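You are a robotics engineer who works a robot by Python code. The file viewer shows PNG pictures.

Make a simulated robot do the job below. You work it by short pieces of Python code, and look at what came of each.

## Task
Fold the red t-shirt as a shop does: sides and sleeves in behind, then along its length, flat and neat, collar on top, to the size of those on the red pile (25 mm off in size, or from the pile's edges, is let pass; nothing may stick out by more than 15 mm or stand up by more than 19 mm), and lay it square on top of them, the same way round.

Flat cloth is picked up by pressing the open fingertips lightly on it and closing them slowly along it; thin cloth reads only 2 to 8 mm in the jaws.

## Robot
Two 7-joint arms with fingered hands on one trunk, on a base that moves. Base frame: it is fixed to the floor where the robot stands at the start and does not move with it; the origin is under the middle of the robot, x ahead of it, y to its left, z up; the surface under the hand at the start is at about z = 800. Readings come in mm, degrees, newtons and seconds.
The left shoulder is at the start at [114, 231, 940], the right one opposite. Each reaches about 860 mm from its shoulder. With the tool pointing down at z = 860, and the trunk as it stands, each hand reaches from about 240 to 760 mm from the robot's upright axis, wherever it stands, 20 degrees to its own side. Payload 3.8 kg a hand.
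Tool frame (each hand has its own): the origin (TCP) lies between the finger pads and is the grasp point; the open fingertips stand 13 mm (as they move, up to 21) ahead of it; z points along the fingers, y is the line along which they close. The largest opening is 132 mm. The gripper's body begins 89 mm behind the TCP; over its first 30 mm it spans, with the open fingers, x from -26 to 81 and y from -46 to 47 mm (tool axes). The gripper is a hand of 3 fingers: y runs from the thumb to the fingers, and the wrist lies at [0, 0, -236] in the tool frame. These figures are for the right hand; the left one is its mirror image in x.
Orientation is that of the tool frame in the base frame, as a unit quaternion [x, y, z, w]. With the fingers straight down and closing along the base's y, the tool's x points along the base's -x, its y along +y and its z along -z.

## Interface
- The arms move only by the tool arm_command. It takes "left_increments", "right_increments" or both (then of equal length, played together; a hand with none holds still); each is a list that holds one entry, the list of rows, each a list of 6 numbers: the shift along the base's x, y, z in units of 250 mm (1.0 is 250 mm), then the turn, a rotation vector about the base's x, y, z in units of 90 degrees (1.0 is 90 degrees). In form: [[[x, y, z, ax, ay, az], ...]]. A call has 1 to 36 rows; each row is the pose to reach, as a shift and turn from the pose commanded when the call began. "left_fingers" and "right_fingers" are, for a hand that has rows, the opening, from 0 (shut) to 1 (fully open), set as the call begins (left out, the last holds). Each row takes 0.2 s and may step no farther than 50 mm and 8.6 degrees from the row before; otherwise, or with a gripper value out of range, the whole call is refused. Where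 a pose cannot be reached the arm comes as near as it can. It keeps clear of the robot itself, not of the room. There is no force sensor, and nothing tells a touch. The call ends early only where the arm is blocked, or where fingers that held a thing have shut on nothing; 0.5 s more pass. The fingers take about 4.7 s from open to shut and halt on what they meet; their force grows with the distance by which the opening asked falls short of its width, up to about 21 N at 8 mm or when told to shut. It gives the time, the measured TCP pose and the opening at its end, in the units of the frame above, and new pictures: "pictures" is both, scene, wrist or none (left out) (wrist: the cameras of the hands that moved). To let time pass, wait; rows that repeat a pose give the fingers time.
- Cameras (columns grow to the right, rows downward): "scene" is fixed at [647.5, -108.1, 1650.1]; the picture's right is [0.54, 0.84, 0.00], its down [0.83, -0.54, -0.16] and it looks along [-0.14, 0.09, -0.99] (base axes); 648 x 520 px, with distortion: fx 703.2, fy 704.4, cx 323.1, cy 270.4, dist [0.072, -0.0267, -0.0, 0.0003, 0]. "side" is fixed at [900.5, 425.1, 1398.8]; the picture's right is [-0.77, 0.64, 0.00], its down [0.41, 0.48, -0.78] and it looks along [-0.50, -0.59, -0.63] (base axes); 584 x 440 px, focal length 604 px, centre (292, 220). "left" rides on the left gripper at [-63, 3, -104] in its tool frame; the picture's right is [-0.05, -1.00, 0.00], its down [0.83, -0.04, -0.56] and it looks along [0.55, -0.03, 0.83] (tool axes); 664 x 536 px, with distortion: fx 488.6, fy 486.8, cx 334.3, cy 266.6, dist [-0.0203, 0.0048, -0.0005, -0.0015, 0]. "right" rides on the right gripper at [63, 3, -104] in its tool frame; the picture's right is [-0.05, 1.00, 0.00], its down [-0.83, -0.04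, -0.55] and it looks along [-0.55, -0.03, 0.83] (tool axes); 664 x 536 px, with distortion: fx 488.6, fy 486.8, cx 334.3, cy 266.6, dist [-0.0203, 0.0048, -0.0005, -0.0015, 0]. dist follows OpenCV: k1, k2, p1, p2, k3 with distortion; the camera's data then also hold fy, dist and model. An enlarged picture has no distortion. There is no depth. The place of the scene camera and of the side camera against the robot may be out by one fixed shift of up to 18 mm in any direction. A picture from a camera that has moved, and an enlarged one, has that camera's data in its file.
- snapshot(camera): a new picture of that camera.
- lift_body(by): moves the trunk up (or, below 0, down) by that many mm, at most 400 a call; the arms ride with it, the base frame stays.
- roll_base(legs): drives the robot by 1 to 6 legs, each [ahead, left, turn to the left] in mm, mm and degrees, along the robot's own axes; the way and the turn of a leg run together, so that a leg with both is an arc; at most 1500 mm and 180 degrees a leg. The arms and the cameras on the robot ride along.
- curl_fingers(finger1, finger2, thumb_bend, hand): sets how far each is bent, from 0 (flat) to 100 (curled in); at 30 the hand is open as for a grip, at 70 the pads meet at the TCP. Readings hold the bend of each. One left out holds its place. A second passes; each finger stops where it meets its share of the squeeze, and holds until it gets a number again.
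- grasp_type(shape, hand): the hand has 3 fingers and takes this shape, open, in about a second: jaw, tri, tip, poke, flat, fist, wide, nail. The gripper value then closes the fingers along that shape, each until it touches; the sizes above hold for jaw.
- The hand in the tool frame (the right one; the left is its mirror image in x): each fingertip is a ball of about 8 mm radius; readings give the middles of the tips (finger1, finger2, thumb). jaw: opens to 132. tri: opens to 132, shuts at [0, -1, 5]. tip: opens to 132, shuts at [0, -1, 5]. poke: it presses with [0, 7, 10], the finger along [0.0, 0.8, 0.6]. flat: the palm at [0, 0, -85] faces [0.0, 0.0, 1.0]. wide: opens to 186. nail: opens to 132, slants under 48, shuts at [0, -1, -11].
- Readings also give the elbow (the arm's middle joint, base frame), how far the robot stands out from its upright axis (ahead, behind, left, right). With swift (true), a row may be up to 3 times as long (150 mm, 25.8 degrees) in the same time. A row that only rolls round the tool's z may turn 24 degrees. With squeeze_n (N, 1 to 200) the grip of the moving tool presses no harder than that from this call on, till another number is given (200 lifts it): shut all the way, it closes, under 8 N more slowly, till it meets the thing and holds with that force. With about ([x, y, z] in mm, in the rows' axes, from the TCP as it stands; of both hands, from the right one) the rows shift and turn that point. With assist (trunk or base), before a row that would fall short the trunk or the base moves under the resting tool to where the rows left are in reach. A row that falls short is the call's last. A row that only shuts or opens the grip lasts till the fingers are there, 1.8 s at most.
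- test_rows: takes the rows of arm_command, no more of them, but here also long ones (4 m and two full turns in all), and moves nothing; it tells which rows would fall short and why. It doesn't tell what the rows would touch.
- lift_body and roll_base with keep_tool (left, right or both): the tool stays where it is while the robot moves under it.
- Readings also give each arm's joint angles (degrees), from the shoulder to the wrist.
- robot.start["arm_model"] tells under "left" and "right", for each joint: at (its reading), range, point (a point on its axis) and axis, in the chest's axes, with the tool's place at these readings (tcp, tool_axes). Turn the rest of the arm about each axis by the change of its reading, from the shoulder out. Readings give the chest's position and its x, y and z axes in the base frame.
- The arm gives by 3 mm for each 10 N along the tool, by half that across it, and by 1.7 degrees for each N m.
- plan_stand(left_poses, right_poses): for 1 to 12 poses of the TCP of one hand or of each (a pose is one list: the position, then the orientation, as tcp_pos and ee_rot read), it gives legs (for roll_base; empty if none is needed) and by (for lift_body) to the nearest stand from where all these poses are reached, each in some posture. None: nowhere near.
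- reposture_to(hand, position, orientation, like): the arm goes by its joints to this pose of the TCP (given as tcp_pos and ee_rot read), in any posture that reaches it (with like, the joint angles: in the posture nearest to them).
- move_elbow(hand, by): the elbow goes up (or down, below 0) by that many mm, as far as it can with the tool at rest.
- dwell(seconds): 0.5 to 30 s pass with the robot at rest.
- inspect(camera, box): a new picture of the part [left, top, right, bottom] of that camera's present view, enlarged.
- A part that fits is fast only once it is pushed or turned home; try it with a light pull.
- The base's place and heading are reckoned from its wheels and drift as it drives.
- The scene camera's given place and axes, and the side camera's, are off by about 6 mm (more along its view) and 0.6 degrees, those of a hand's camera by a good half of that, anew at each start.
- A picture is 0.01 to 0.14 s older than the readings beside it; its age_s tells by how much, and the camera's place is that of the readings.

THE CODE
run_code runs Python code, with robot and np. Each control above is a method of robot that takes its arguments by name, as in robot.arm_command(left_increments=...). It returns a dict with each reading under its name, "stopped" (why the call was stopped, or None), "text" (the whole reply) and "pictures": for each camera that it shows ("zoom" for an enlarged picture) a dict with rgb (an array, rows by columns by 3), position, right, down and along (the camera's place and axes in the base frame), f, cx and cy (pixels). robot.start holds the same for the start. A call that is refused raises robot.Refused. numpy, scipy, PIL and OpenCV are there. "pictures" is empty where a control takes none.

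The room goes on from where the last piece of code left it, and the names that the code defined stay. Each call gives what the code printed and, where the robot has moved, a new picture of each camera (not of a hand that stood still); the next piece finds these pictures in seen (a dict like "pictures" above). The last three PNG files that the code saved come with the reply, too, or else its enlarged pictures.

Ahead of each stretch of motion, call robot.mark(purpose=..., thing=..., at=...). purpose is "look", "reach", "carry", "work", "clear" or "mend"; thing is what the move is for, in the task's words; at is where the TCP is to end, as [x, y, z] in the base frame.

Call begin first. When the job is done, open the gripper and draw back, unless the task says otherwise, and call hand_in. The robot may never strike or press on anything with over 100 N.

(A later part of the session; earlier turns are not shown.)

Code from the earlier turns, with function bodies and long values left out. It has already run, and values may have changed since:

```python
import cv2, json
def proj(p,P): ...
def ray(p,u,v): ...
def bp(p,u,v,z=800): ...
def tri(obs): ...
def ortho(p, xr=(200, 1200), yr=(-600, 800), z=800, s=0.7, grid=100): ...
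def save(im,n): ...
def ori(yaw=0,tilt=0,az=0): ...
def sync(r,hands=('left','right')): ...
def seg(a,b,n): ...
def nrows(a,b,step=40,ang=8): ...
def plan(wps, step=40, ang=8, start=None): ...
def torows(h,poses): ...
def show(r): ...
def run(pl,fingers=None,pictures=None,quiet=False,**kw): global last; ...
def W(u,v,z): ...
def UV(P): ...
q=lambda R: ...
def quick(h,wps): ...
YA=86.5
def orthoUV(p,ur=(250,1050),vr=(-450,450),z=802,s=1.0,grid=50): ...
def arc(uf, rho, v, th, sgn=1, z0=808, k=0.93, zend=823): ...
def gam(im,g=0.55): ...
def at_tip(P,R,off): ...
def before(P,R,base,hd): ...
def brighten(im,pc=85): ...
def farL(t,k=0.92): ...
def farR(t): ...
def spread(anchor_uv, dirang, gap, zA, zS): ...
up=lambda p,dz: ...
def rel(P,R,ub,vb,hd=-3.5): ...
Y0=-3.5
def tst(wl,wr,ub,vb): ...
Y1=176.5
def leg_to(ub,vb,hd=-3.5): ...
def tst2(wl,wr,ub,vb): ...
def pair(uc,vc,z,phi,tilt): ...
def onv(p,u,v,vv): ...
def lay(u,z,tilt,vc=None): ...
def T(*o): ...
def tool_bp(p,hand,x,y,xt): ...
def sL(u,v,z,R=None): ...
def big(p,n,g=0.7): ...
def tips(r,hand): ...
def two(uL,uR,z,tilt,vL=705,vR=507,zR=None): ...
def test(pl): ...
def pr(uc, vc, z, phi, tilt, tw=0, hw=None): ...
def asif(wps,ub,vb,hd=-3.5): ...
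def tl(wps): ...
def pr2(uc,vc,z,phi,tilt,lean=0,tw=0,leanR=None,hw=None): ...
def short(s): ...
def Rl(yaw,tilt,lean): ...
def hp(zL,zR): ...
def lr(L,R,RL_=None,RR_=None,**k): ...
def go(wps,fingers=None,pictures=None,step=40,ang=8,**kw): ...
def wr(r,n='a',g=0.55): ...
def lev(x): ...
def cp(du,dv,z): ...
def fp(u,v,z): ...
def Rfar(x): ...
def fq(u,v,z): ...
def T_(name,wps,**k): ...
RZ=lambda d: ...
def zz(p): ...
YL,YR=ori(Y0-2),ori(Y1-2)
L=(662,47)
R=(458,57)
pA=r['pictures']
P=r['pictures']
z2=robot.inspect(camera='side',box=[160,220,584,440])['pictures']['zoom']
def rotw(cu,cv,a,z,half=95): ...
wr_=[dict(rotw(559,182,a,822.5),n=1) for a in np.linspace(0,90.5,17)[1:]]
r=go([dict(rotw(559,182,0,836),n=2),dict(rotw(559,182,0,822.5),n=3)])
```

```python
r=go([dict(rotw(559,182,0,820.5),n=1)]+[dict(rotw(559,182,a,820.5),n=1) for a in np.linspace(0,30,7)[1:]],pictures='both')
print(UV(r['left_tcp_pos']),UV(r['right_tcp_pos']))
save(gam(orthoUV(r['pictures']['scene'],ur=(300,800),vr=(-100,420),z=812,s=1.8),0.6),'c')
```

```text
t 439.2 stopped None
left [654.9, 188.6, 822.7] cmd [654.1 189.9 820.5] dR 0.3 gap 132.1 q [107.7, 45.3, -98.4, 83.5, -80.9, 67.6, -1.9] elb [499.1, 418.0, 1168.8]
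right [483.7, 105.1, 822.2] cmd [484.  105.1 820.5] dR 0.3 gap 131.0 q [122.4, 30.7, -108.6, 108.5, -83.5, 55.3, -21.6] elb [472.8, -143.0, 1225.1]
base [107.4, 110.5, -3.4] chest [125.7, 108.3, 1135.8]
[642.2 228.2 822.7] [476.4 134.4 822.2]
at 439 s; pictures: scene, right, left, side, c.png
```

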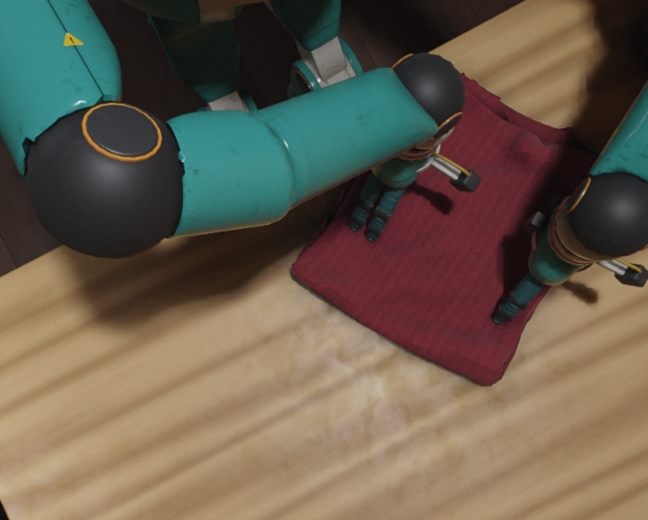

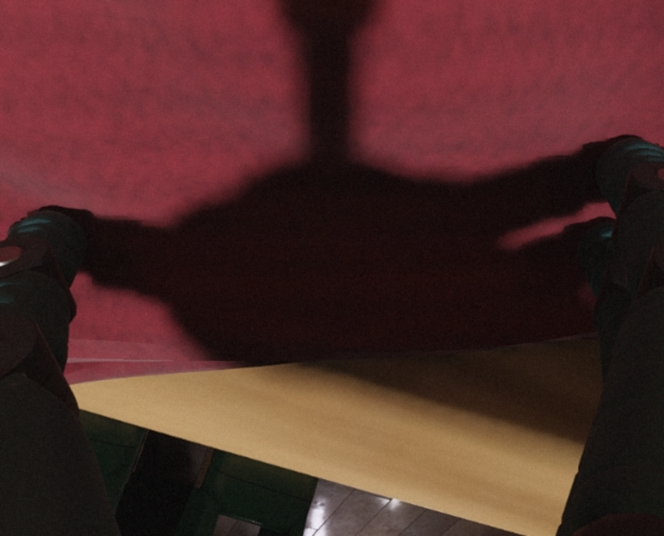

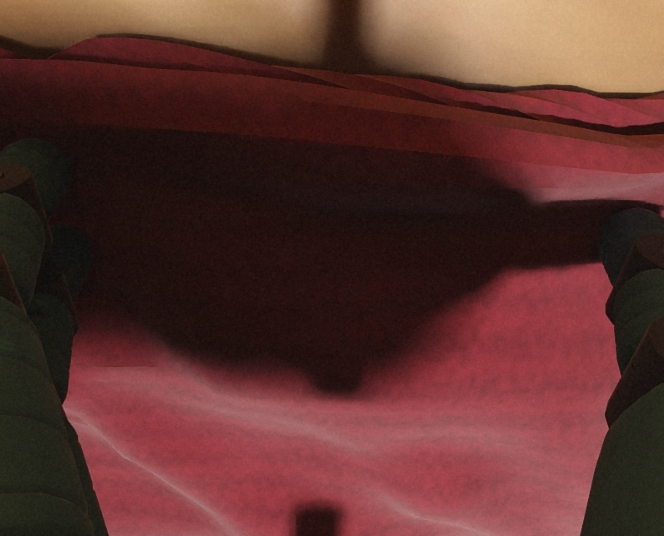

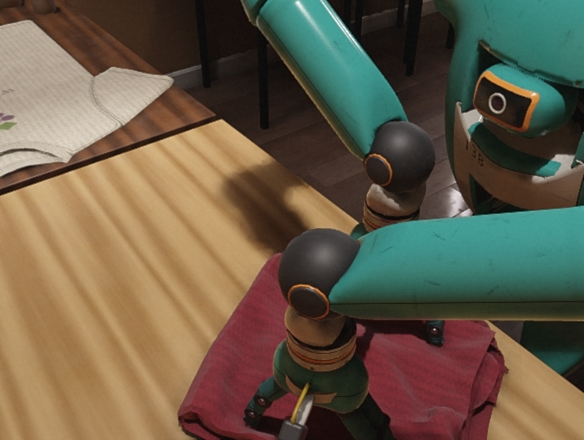

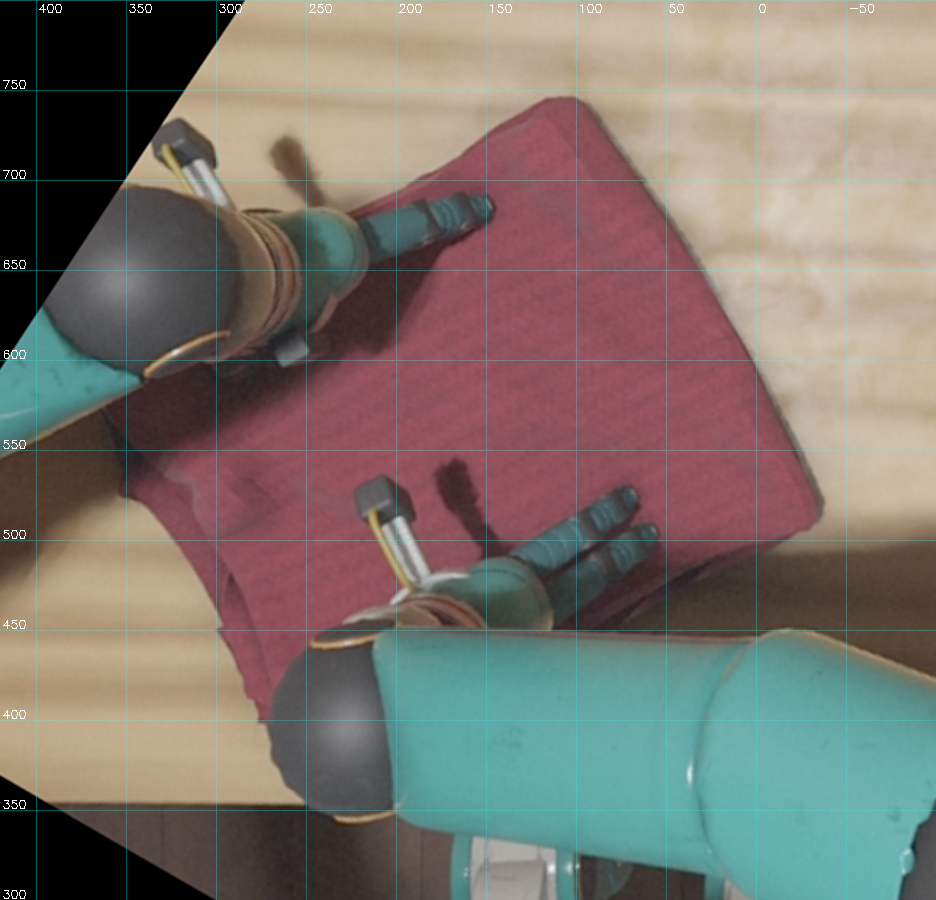

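```python
r=go([dict(rotw(559,182,a,820.5),n=1) for a in np.linspace(30,90.5,11)[1:]]+[dict(rotw(515,182,90.5,820.5),n=4)],pictures='both')
print(UV(r['left_tcp_pos']),UV(r['right_tcp_pos']))
P=r['pictures']
save(gam(orthoUV(P['scene'],ur=(280,760),vr=(-50,420),z=812,s=2),0.6),'c'); wr(r)
S40=P['scene']
```

```text
t 442.9 stopped None
left [531.7, 244.4, 822.3] cmd [530.1 245.1 820.5] dR 0.3 gap 132.1 q [110.3, 61.9, -104.8, 118.1, -91.7, 61.6, 78.1] elb [463.1, 498.1, 1201.1]
right [520.9, 54.5, 822.1] cmd [520.2  55.4 820.5] dR 0.3 gap 131.3 q [118.2, 39.5, -107.4, 107.4, -84.7, 58.0, -91.8] elb [468.0, -196.1, 1212.9]
base [107.4, 110.5, -3.4] chest [126.4, 108.4, 1135.7]
[515.8 276.4 822.3] [516.6  86.2 822.1]
at 443 s; pictures: scene, right, left, side, c.png, a.png
```

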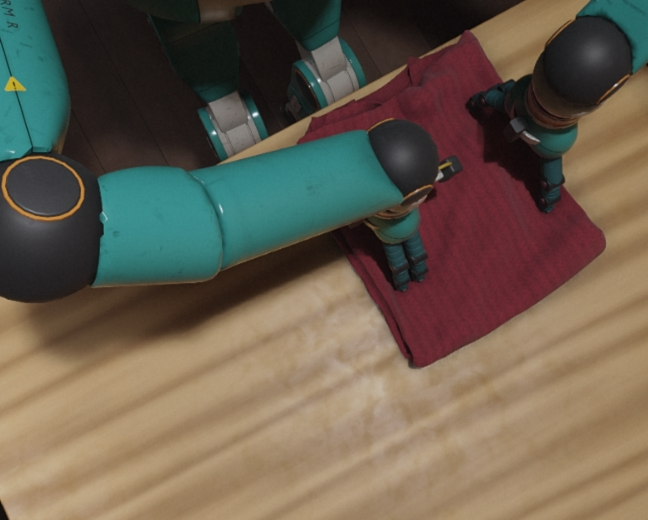

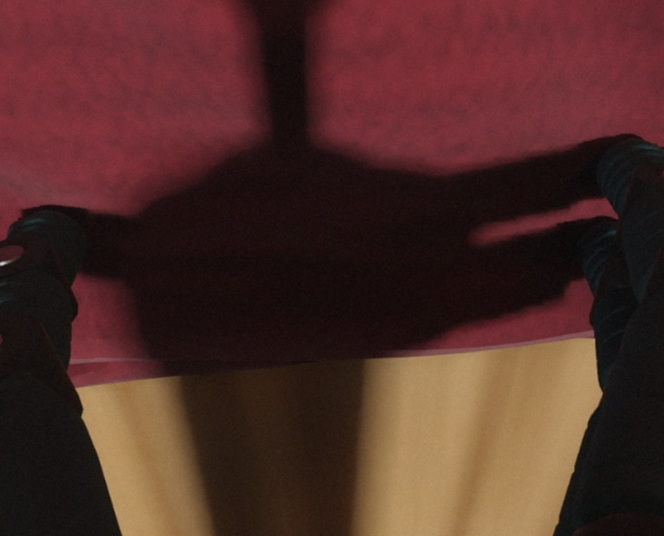

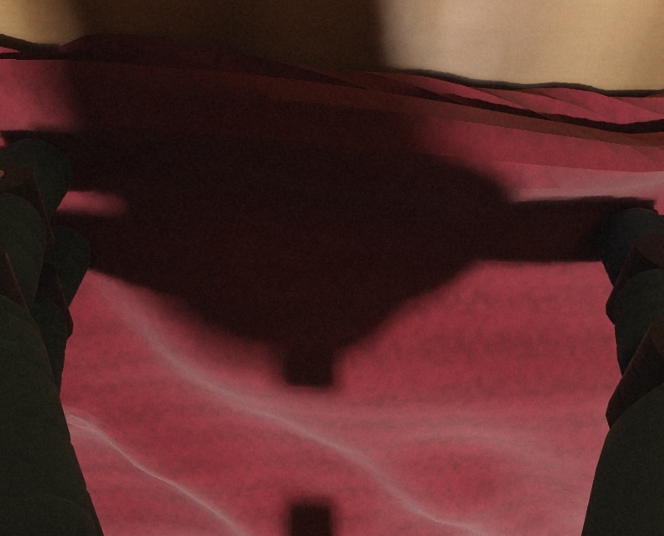

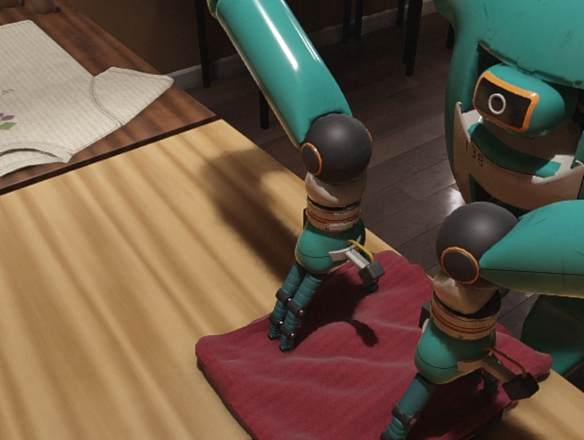

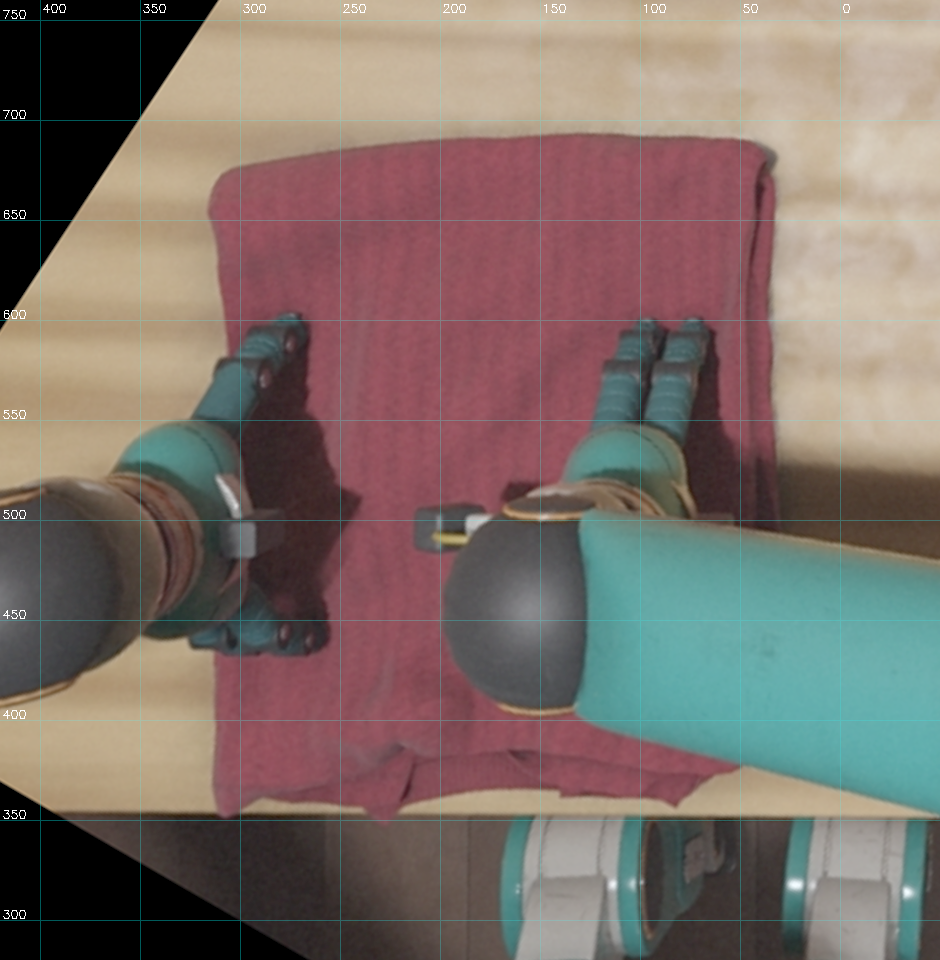

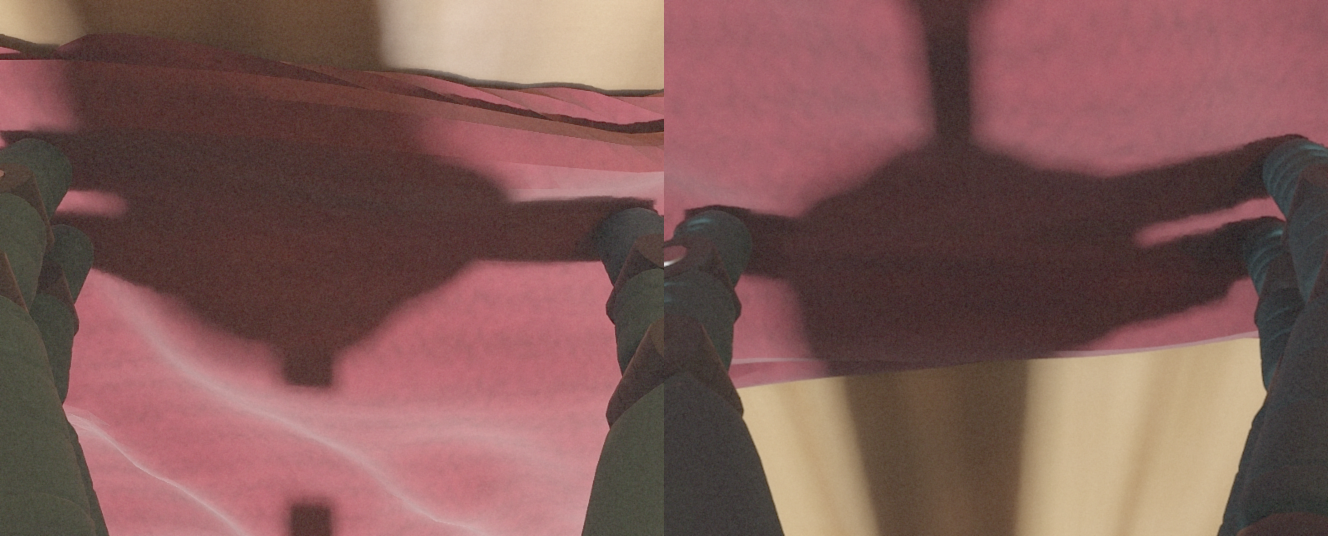

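```python
def st(ub,vb,poses,hd=-3.4):
    pass
def chk(name,wps,ub,vb,dz=0,**k):
    w=asif(wps,ub,vb)
    w=[{h_:((v[0]-np.array([0,0,dz]),v[1]) if h_ in('left','right') else v) for h_,v in x.items()} for x in w]
    pl=plan(w,**k); n=len(pl['left'])
    m=int(np.ceil(n/36)); a={h_+'_increments':torows(h_,pl[h_][::-1][::m][::-1]) for h_ in pl}
    t=robot.test_rows(**a)['text']; print(name,n,m,'|',t.split('\nleft fingertips')[0][:420])
def tw(u,z,t,vL=289,vR=80): return two(u,u,z,t,vL,vR)
mid={'left':(W(125,277,900),ori(YA)),'right':(W(125,87,900),ori(YA+90))}
for ub in (-120,-200,-280):
    sh=ub-100
    pre=[{'left':(W(425+sh,277,900),ori(YA)),'right':(W(425+sh,87,900),ori(YA+90))},tw(440+sh,900,0)]
    for t in (70,90):
        chk('ub %d t %d'%(ub,t),pre+[tw(250,800,t),tw(335,810,t),tw(360,900,t-20),tw(440,1000,40)],ub,185)
```

```text
ub -120 t 70 43 2 | left hand would fall short: row 15, 16, 17 (row 15: joint 3, 4, 7 at its end (1 is at the shoulder); short by 19.0 mm and 13.0 degrees; another posture of the arm reaches the last pose; with assist the robot looks for a place from which the rows are in reach)
right hand would fall short: row 13, 14, 15, 16, 17, 18, 19, 20, 21, 22 (row 13: joint 7 at its end (1 is at the shoulder); short by 3.0 mm and 81.0 degrees; an
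ub -120 t 90 46 2 | left hand would fall short: row 14, 15, 16, 17, 18, 19, 20 (row 14: joint 4 at its end (1 is at the shoulder); short by 10.0 mm and 9.0 degrees; another posture of the arm reaches the last pose; with assist the robot looks for a place from which the rows are in reach)
right hand would fall short: row 12, 13, 14, 15, 16, 17, 18, 19, 20, 21, 22, 23 (row 12: joint 7 at its end (1 is at the shoulder); short by 3.0 mm and
ub -200 t 70 43 2 | right hand would fall short: row 13, 14, 15, 16, 17, 18, 19, 20, 21, 22 (row 13: joint 7 at its end (1 is at the shoulder); short by 4.0 mm and 83.0 degrees; another posture of the arm reaches the last pose; with assist the robot looks for a place from which the rows are in reach)
ub -200 t 90 46 2 | left hand would fall short: row 18, 19, 20 (row 18: joint 3, 6, 7 at its end (1 is at the shoulder); short by 23.0 mm and 15.0 degrees; another posture of the arm reaches the last pose; with assist the robot looks for a place from which the rows are in reach)
right hand would fall short: row 12, 13, 14, 15, 17, 18, 19, 20, 21, 22, 23 (row 12: joint 7 at its end (1 is at the shoulder); short by 3.0 mm and 91.0 degrees
ub -280 t 70 43 2 | right hand would fall short: row 13, 14, 15, 16, 17, 18, 19, 20, 21, 22 (row 13: joint 7 at its end (1 is at the shoulder); short by 6.0 mm and 85.0 degrees; another posture of the arm reaches the last pose; with assist the robot looks for a place from which the rows are in reach)
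ub -280 t 90 46 2 | left hand would fall short: row 18, 19, 20, 21 (row 18: joint 3, 5, 7 at its end (1 is at the shoulder); short by 30.0 mm and 13.0 degrees; another posture of the arm reaches the last pose; with assist the robot looks for a place from which the rows are in reach)
right hand would fall short: row 12, 13, 14, 15, 16, 17, 18, 19, 20, 21, 22, 23 (row 12: joint 7 at its end (1 is at the shoulder); short by 3.0 mm and 91.0
at 444 s; pictures: scene, side
```

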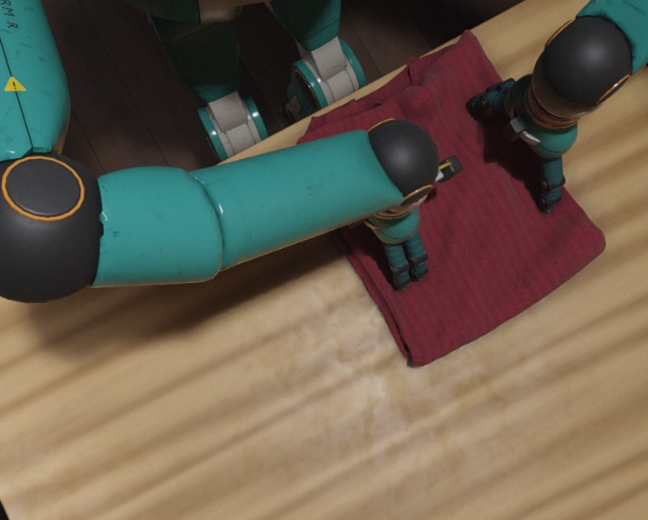

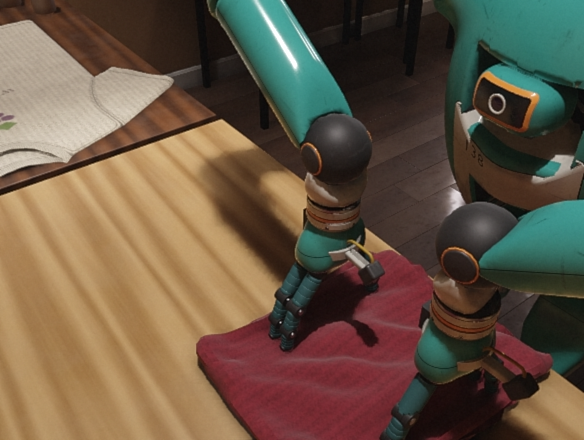

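```python
YB=-93.5
def tw(u,z,t,vL=289,vR=80,uR=None,zR=None,**k):
    R=ori(YB,t,-3.5)
    return dict({'left':(W(u,vL,z),R),'right':(W(u if uR is None else uR,vR,z if zR is None else zR),R)},**k)
def chk(name,wps,ub,vb,dz=0,**k):
    w=asif(wps,ub,vb)
    w=[{h_:((v[0]-np.array([0,0,dz]),v[1]) if h_ in('left','right') else v) for h_,v in x.items()} for x in w]
    pl=plan(w,**k); n=len(pl['left'])
    m=int(np.ceil(n/36)); a={h_+'_increments':torows(h_,pl[h_][::-1][::m][::-1]) for h_ in pl}
    t=robot.test_rows(**a)['text']; print(name,n,m,'|',' || '.join(x[:230] for x in t.split('\n') if 'fingertips' not in x))
for ub in (-120,-200,-280):
    sh=ub-100
    pre=[{'left':(W(435+sh,277,900),ori(0)),'right':(W(435+sh,87,900),ori(YB))},tw(450+sh,900,0)]
    for t in (70,90):
        chk('ub %d t %d'%(ub,t),pre+[tw(250,800,t),tw(335,810,t),tw(360,900,t-20),tw(440,1000,40)],ub,185)
```

```text
ub -120 t 70 42 2 | left hand would fall short: row 12, 13, 14, 15, 16, 17, 18, 19, 20, 21 (row 12: joint 6, 7 at its end (1 is at the shoulder); short by 2.0 mm and 94.0 degrees; another posture of the arm reaches the last pose; with assist the robo || right hand would fall short: row 14, 15, 16, 17 (row 14: joint 4 at its end (1 is at the shoulder); short by 21.0 mm and 14.0 degrees; another posture of the arm reaches the last pose; with assist the robot looks for a place from 
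ub -120 t 90 45 2 | left hand would fall short: row 12, 13, 14, 15, 16, 17, 18, 19, 20, 21, 22, 23 (row 12: joint 3, 7 at its end (1 is at the shoulder); short by 2.0 mm and 72.0 degrees; another posture of the arm reaches the last pose; with assist  || right hand would fall short: row 14, 15, 16, 17, 18, 19, 20 (row 14: joint 3, 4 at its end (1 is at the shoulder); short by 6.0 mm and 6.0 degrees; another posture of the arm reaches the last pose; with assist the robot looks for 
ub -200 t 70 42 2 | left hand would fall short: row 12, 13, 14, 15, 16, 17, 18, 19, 20, 21 (row 12: joint 6, 7 at its end (1 is at the shoulder); short by 4.0 mm and 93.0 degrees; another posture of the arm reaches the last pose; with assist the robo
ub -200 t 90 45 2 | left hand would fall short: row 12, 13, 14, 15, 16, 17, 18, 19, 20, 21, 22, 23 (row 12: joint 3, 7 at its end (1 is at the shoulder); short by 2.0 mm and 72.0 degrees; another posture of the arm reaches the last pose; with assist  || right hand would fall short: row 18, 19, 20 (row 18: joint 3, 6 at its end (1 is at the shoulder); short by 21.0 mm and 14.0 degrees; another posture of the arm reaches the last pose; with assist the robot looks for a place from w
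ub -280 t 70 42 2 | left hand would fall short: row 12, 13, 14, 15, 16, 17, 18, 19, 20, 21 (row 12: joint 6, 7 at its end (1 is at the shoulder); short by 5.0 mm and 92.0 degrees; another posture of the arm reaches the last pose; with assist the robo
ub -280 t 90 45 2 | left hand would fall short: row 12, 13, 14, 15, 16, 17, 18, 19, 20, 21, 22, 23 (row 12: joint 3, 7 at its end (1 is at the shoulder); short by 2.0 mm and 72.0 degrees; another posture of the arm reaches the last pose; with assist  || right hand would fall short: row 18, 19, 20, 21 (row 18: joint 3, 5 at its end (1 is at the shoulder); short by 29.0 mm and 13.0 degrees; another posture of the arm reaches the last pose; with assist the robot looks for a place fr
at 444 s; pictures: scene, side
```

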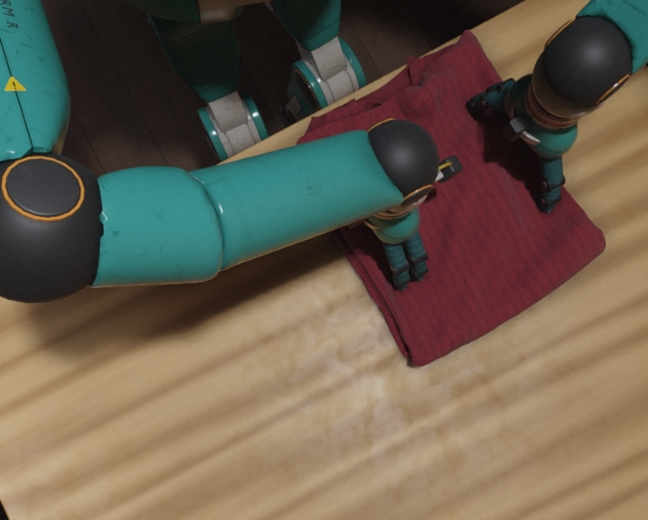

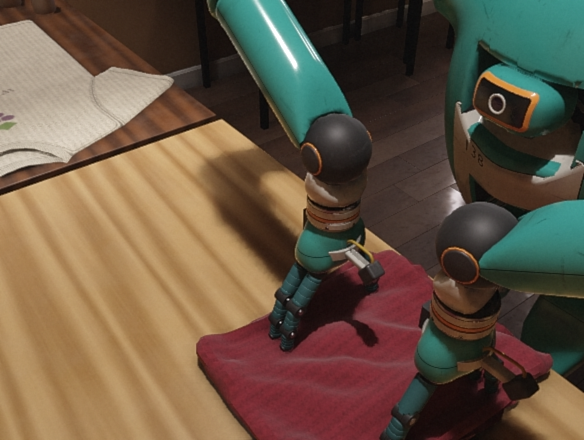

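```python
robot.mark(purpose='work',thing='red t-shirt',at=[float(x) for x in W(428,277,821)])
r=go([dict(rotw(428,182,90.5,820.5),n=8)],pictures='both')
print(UV(r['left_tcp_pos']),UV(r['right_tcp_pos']))
P=r['pictures']
save(gam(orthoUV(P['scene'],ur=(230,700),vr=(-50,420),z=812,s=2),0.6),'c'); wr(r)
```

```text
t 445.9 stopped None
left [444.7, 249.8, 821.4] cmd [443.3 250.4 820.5] dR 0.3 gap 131.7 q [110.0, 64.3, -107.3, 135.6, -101.9, 61.7, 95.8] elb [454.0, 510.9, 1204.1]
right [434.0, 59.7, 821.9] cmd [433.3  60.7 820.5] dR 0.5 gap 131.7 q [121.0, 37.8, -109.5, 123.6, -93.5, 55.5, -71.7] elb [466.8, -183.9, 1228.0]
base [107.3, 110.5, -3.4] chest [125.2, 108.5, 1137.1]
[428.6 276.5 821.4] [429.5  86.1 821.9]
at 446 s; pictures: scene, right, left, side, c.png, a.png
```

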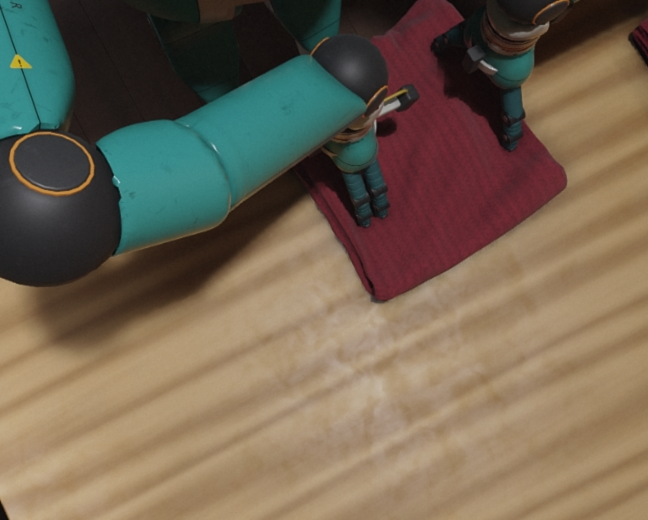

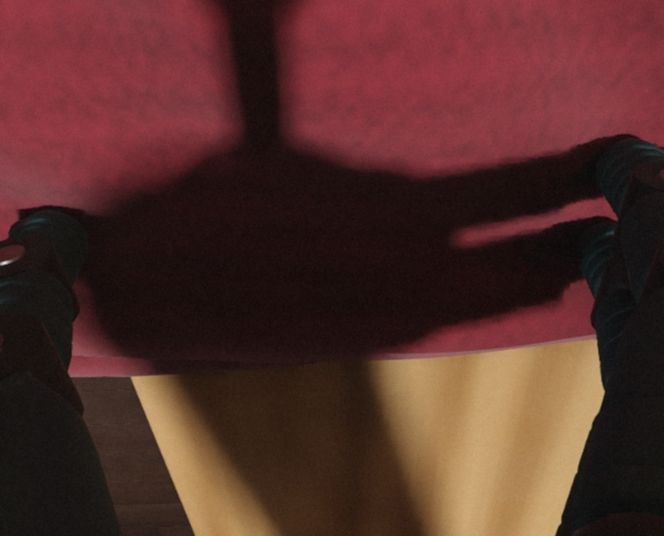

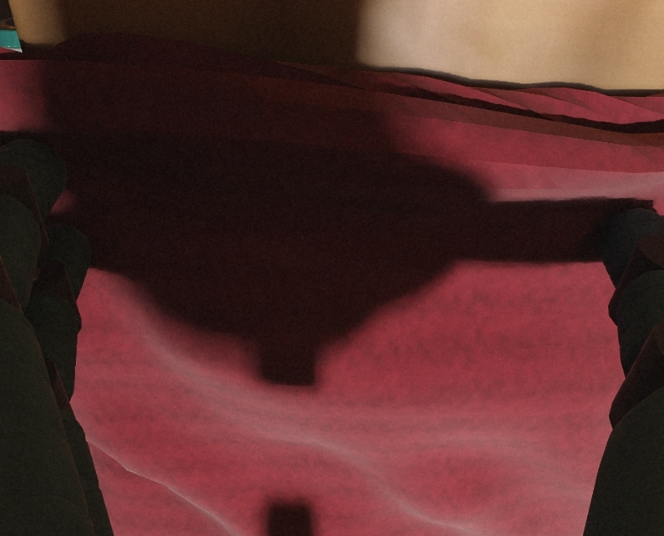

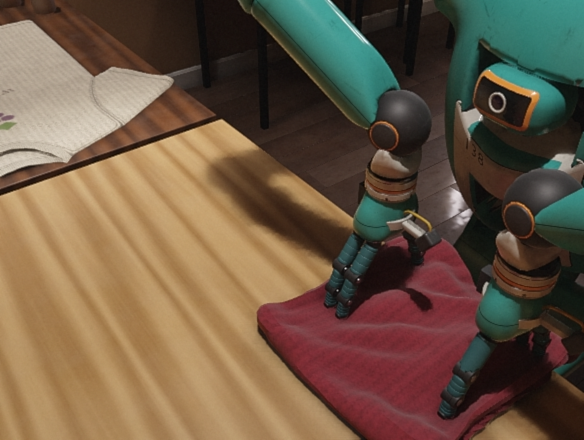

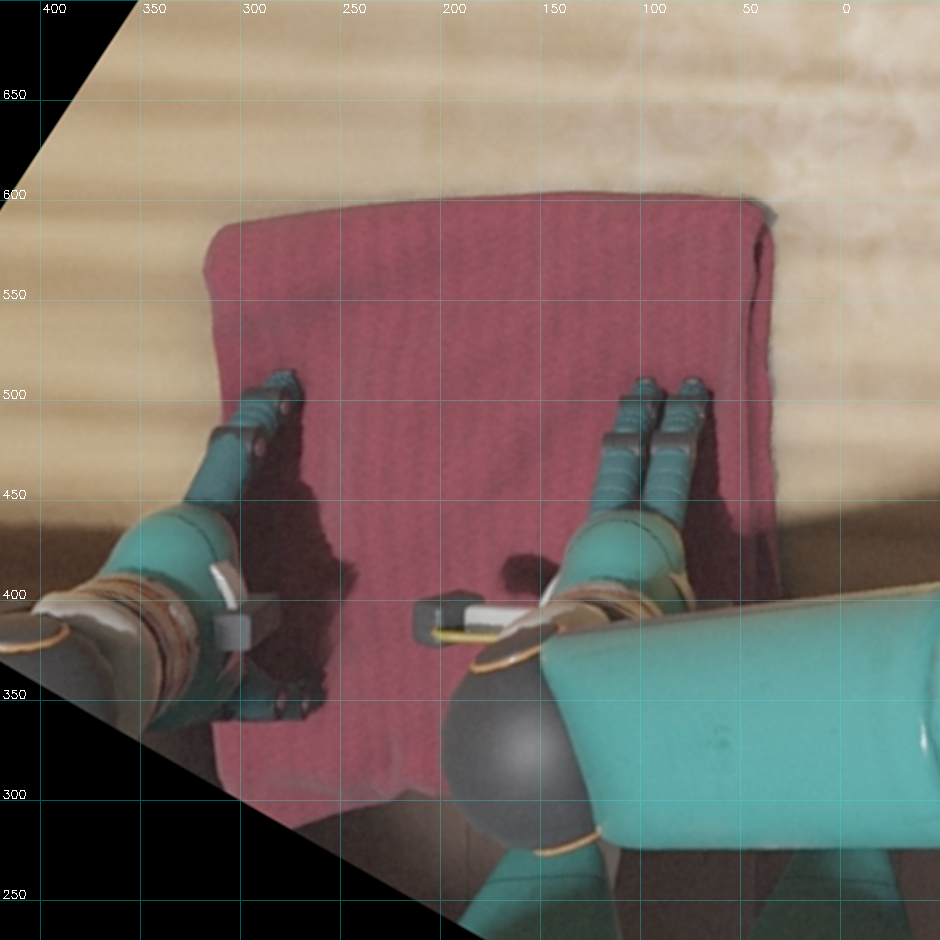

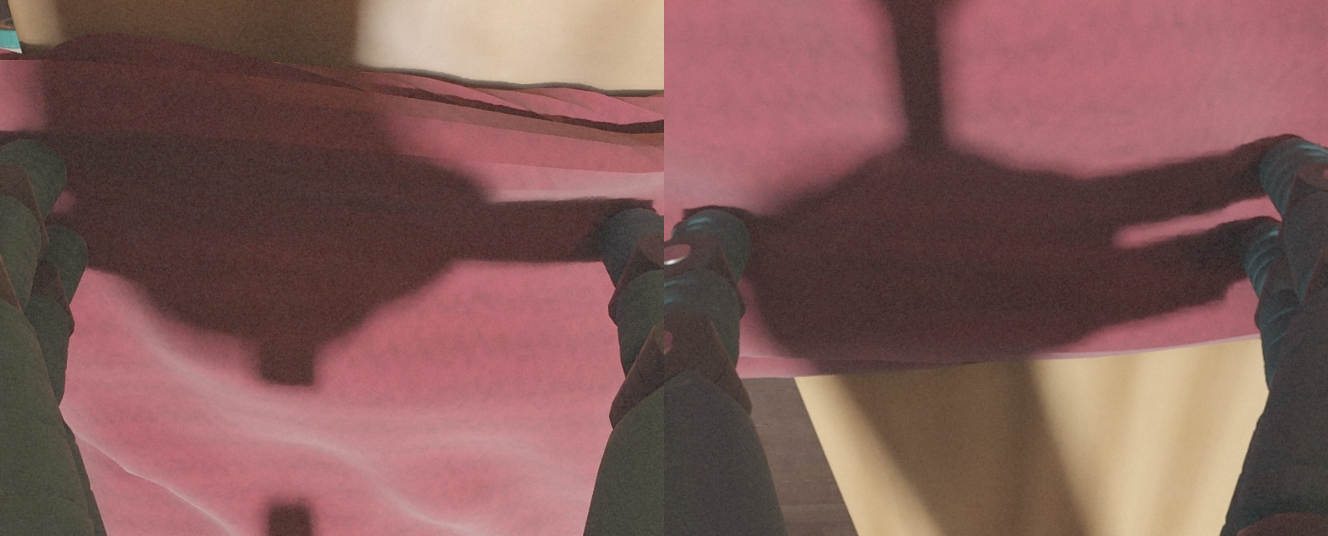

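```python
robot.mark(purpose='reach',thing='red t-shirt',at=[float(x) for x in W(338,80,812)])
r=go([dict(rotw(428,182,90.5,845),n=2),{'left':(W(445,289,890),ori(YA)),'right':(W(445,80,890),ori(YA+150))}])
r=go([{'right':(W(445,80,890),ori(YA))}],ang=22,pictures='scene')
ps=robot.snapshot(camera='side')['pictures']['side']
for q in [(-480,-100,0),(-480,185,0),(-480,480,0),(-280,185,0),(-480,185,500),(-480,185,1000)]:
    print(q,np.round(proj(ps,W(*q)[None])[0]))
pl_=robot.snapshot(camera='left')['pictures']['left']; pr_=robot.snapshot(camera='right')['pictures']['right']
save(gam(np.hstack([pl_['rgb'],pr_['rgb']]),0.5),'a'); big(ps,'b',0.5)
save(gam(orthoUV(r['pictures']['scene'],ur=(230,700),vr=(-50,420),z=812,s=2),0.6),'c')
```

```text
t 448.4 stopped None
left [461.7, 260.1, 889.8] cmd [461.8 261.3 890. ] dR 0.2 gap 132.1 q [119.1, 71.7, -103.4, 135.9, -87.7, 66.0, 85.6] elb [427.0, 532.1, 1246.1]
right [449.2, 52.4, 890.2] cmd [449.1  52.7 890. ] dR 0.1 gap 131.7 q [128.5, 44.8, -105.2, 124.2, -80.5, 59.3, -50.5] elb [447.1, -209.0, 1272.9]
base [107.4, 110.5, -3.4] chest [126.6, 108.4, 1135.1]
t 450.5 stopped None
left [461.7, 260.5, 889.9] cmd [461.8 261.3 890. ] dR 0.2 gap 132.1 q [118.8, 71.6, -103.5, 135.8, -87.8, 65.9, 85.6] elb [427.0, 532.1, 1246.1]
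right [449.2, 52.1, 889.8] cmd [449.1  52.7 890. ] dR 0.4 gap 131.7 q [139.3, 40.5, -117.7, 123.9, -73.8, 47.0, 96.2] elb [430.0, -174.9, 1322.1]
base [107.3, 110.5, -3.4] chest [126.0, 108.5, 1136.2]
(-480, -100, 0) [532. 312.]
(-480, 185, 0) [618. 373.]
(-480, 480, 0) [729. 452.]
(-280, 185, 0) [576. 410.]
(-480, 185, 500) [693. 237.]
(-480, 185, 1000) [813.  21.]
at 450 s; pictures: scene, right, left, side, a.png, b.png, c.png
```

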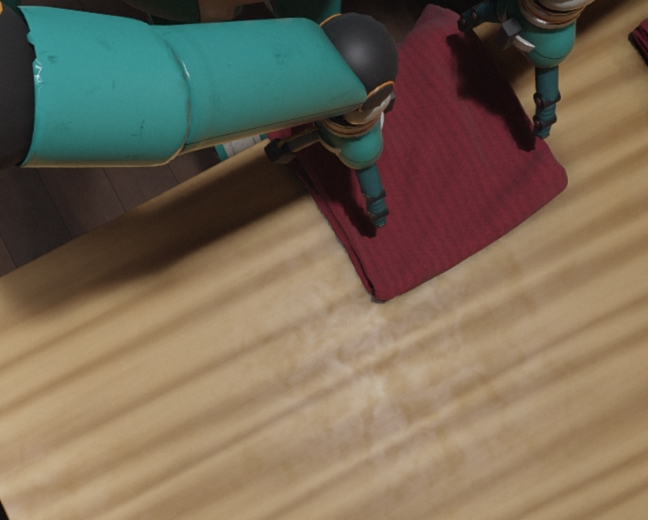

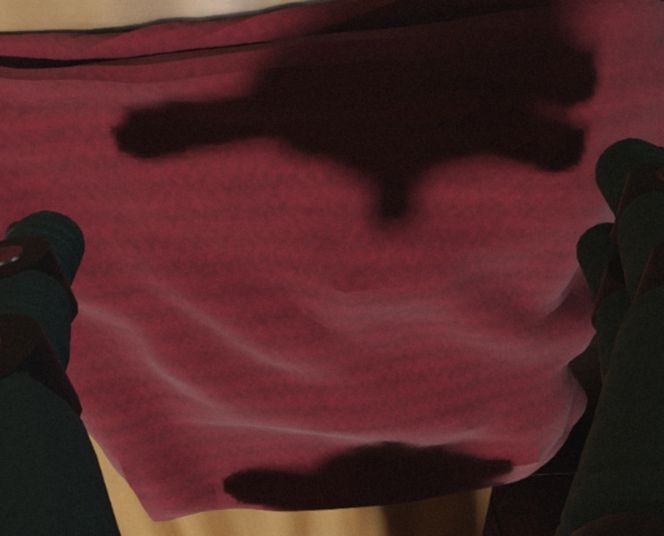

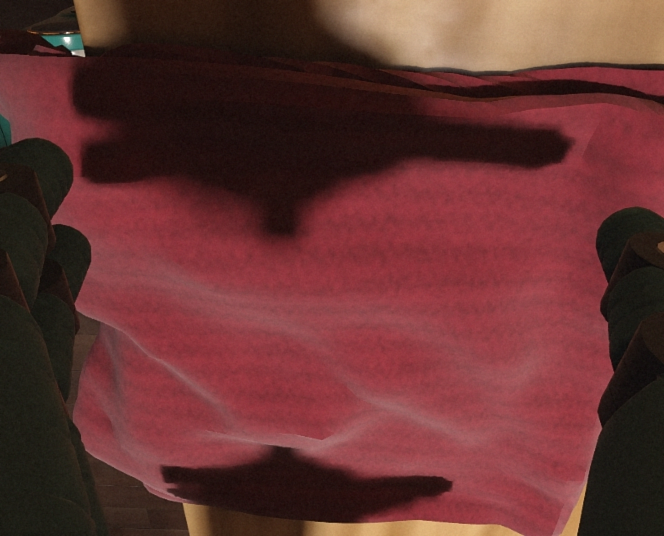

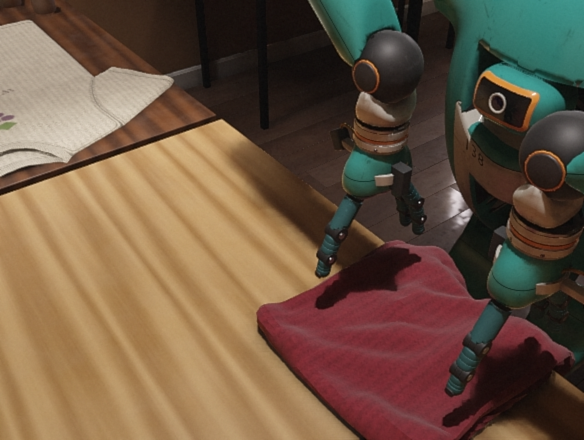

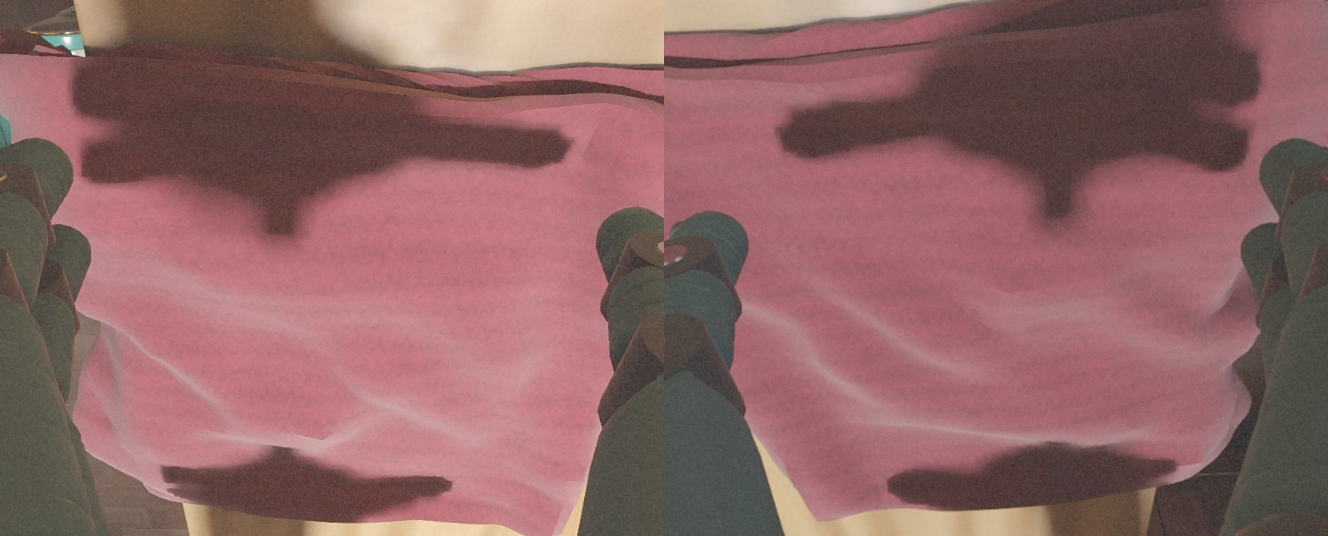

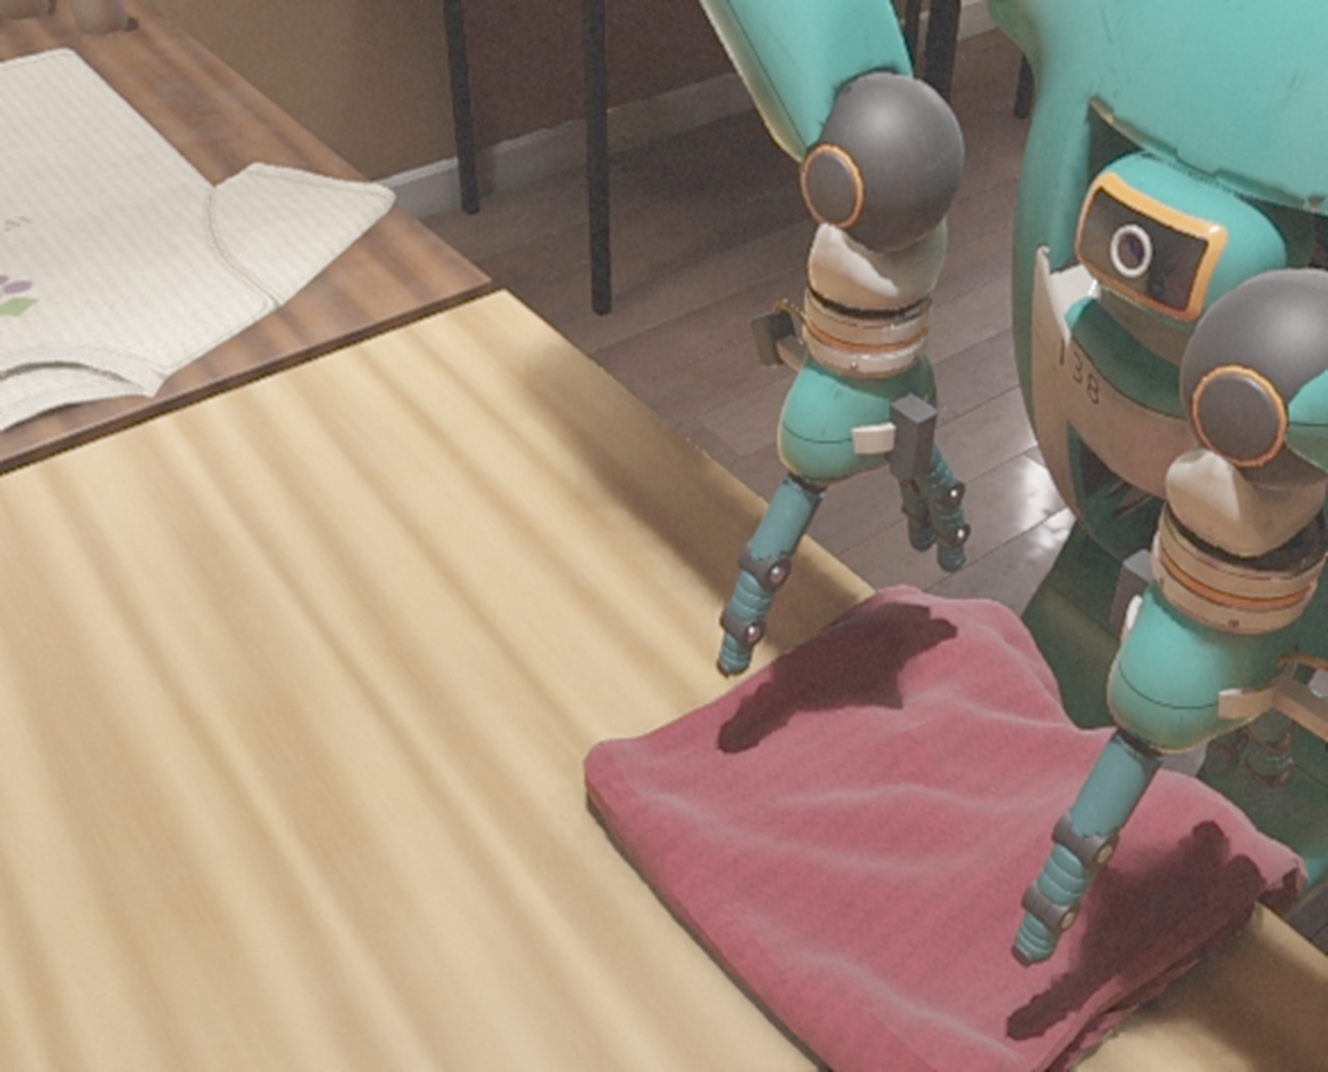

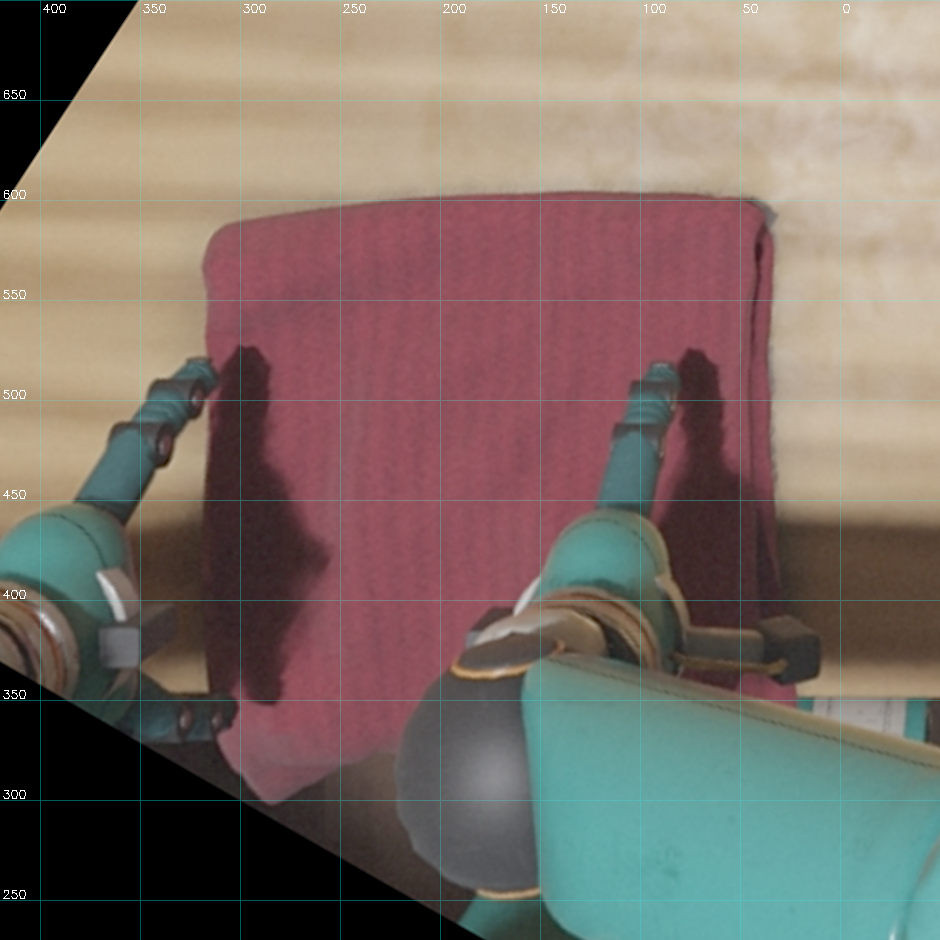

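```python
r=robot.roll_base(legs=[leg_to(-215,185)]); last=r; sync(r); show(r)
print(UV(r['left_tcp_pos']),UV(r['right_tcp_pos']),r['text'][:200])
save(gam(orthoUV(r['pictures']['scene'],ur=(230,700),vr=(-50,420),z=812,s=2),0.6),'c')
def tw(u,z,t,vL=289,vR=80,uR=None,zR=None,**k):
    R=ori(YA,t,-3.5)
    return dict({'left':(W(u,vL,z),R),'right':(W(u if uR is None else uR,vR,z if zR is None else zR),R)},**k)
for t in (70,78,85):
    T_('t%d'%t,[tw(245,800,t),tw(330,790,t),tw(338,812,t),tw(360,900,t-20),tw(440,1000,35)])
```

```text
t 453.0 stopped None
left [147.8, 349.1, 890.0] cmd [147.8 349.1 890. ] dR 0.0 gap 132.1 q [118.8, 71.6, -103.5, 135.8, -87.8, 65.9, 85.6] elb [114.9, 621.1, 1246.0]
right [133.6, 140.5, 890.3] cmd [133.6 140.5 890.3] dR 0.0 gap 131.7 q [139.3, 40.6, -117.7, 123.9, -73.8, 47.1, 95.9] elb [113.1, -86.0, 1322.1]
base [-207.8, 201.3, -3.9] chest [-189.6, 199.9, 1136.5]
[126.2 357.5 890. ] [124.8 148.4 890.3] clock: 453.0
left_tcp_pos: [147.8, 349.1, 890.0]
left_ee_rot: [-0.683, 0.731, -0.001, 0.001]
left_finger_gap: 132.1
left_shape: jaw
left_bend: [30.0, 30.0, 28.0]
left_fingertips: [[-12.2, 74.2, 6.0], 
t70: 20 right hand would fall short: row 12 (row 12: joint 3, 5 at its end (1 is at the shoulder); short by 20.0 mm and 1.0 degrees; another posture of the arm reaches the last pose; with assist the robot looks for a place from which the rows are in reach)
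left fingertips at the last pose, as now bent (base frame): [[401.0, 277.0, 953.0], [399.0, 253.0, 953.0], [522.0, 258.0, 1039.0]]
right fingertips at the last pose, as now bent (base frame): [[387.0, 44.0, 952.0], [388.0, 68.0, 953.0], [508.0, 49.0, 1040.0]]
t78: 21 left hand would fall short: row 12, 13, 14 (row 12: joint 3, 5, 7 at its end (1 is at the shoulder); short by 29.0 mm and 1.0 degrees; another posture of the arm reaches the last pose; with assist the robot looks for a place from which the rows are in reach)
right hand would fall short: row 11, 12, 13, 14 (row 11: joint 3, 5, 7 at its end (1 is at the shoulder); short by 20.0 mm and 1.0 degrees; another posture of the arm reaches the last pose; with assist the robot looks for a place from which the rows are in reach)
left fingertips at the last pose, as now bent (base frame): [[401.0, 277.0, 953.0], [399.0, 253.0, 953.0], [522.0, 258.0, 1039.0]]
right fingertips at the last pose, as now bent (base frame): [[387.0, 44.0, 952.0], [388.0, 68.0, 953.0], [508.0, 49.0, 1040.0]]
t85: 22 left hand would fall short: row 4, 5, 6, 7, 8, 11, 12, 13, 14, 15, 16 (row 4: joint 3, 4 at its end (1 is at the shoulder); short by 11.0 mm and 6.0 degrees; another posture of the arm reaches the last pose; with assist the robot looks for a place from which the rows are in reach)
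right hand would fall short: row 11, 12, 13, 14, 15, 16 (row 11: joint 3, 5, 6, 7 at its end (1 is at the shoulder); short by 9.0 mm and 5.0 degrees; another posture of the arm reaches the last pose; with assist the robot looks for a place from which the rows are in reach)
left fingertips at the last pose, as now bent (base frame): [[401.0, 277.0, 953.0], [399.0, 253.0, 953.0], [522.0, 258.0, 1039.0]]
right fingertips at the last pose, as now bent (base frame): [[387.0, 44.0, 952.0], [388.0, 68.0, 953.0], [508.0, 49.0, 1040.0]]
at 453 s; pictures: scene, right, left, side, c.png
```

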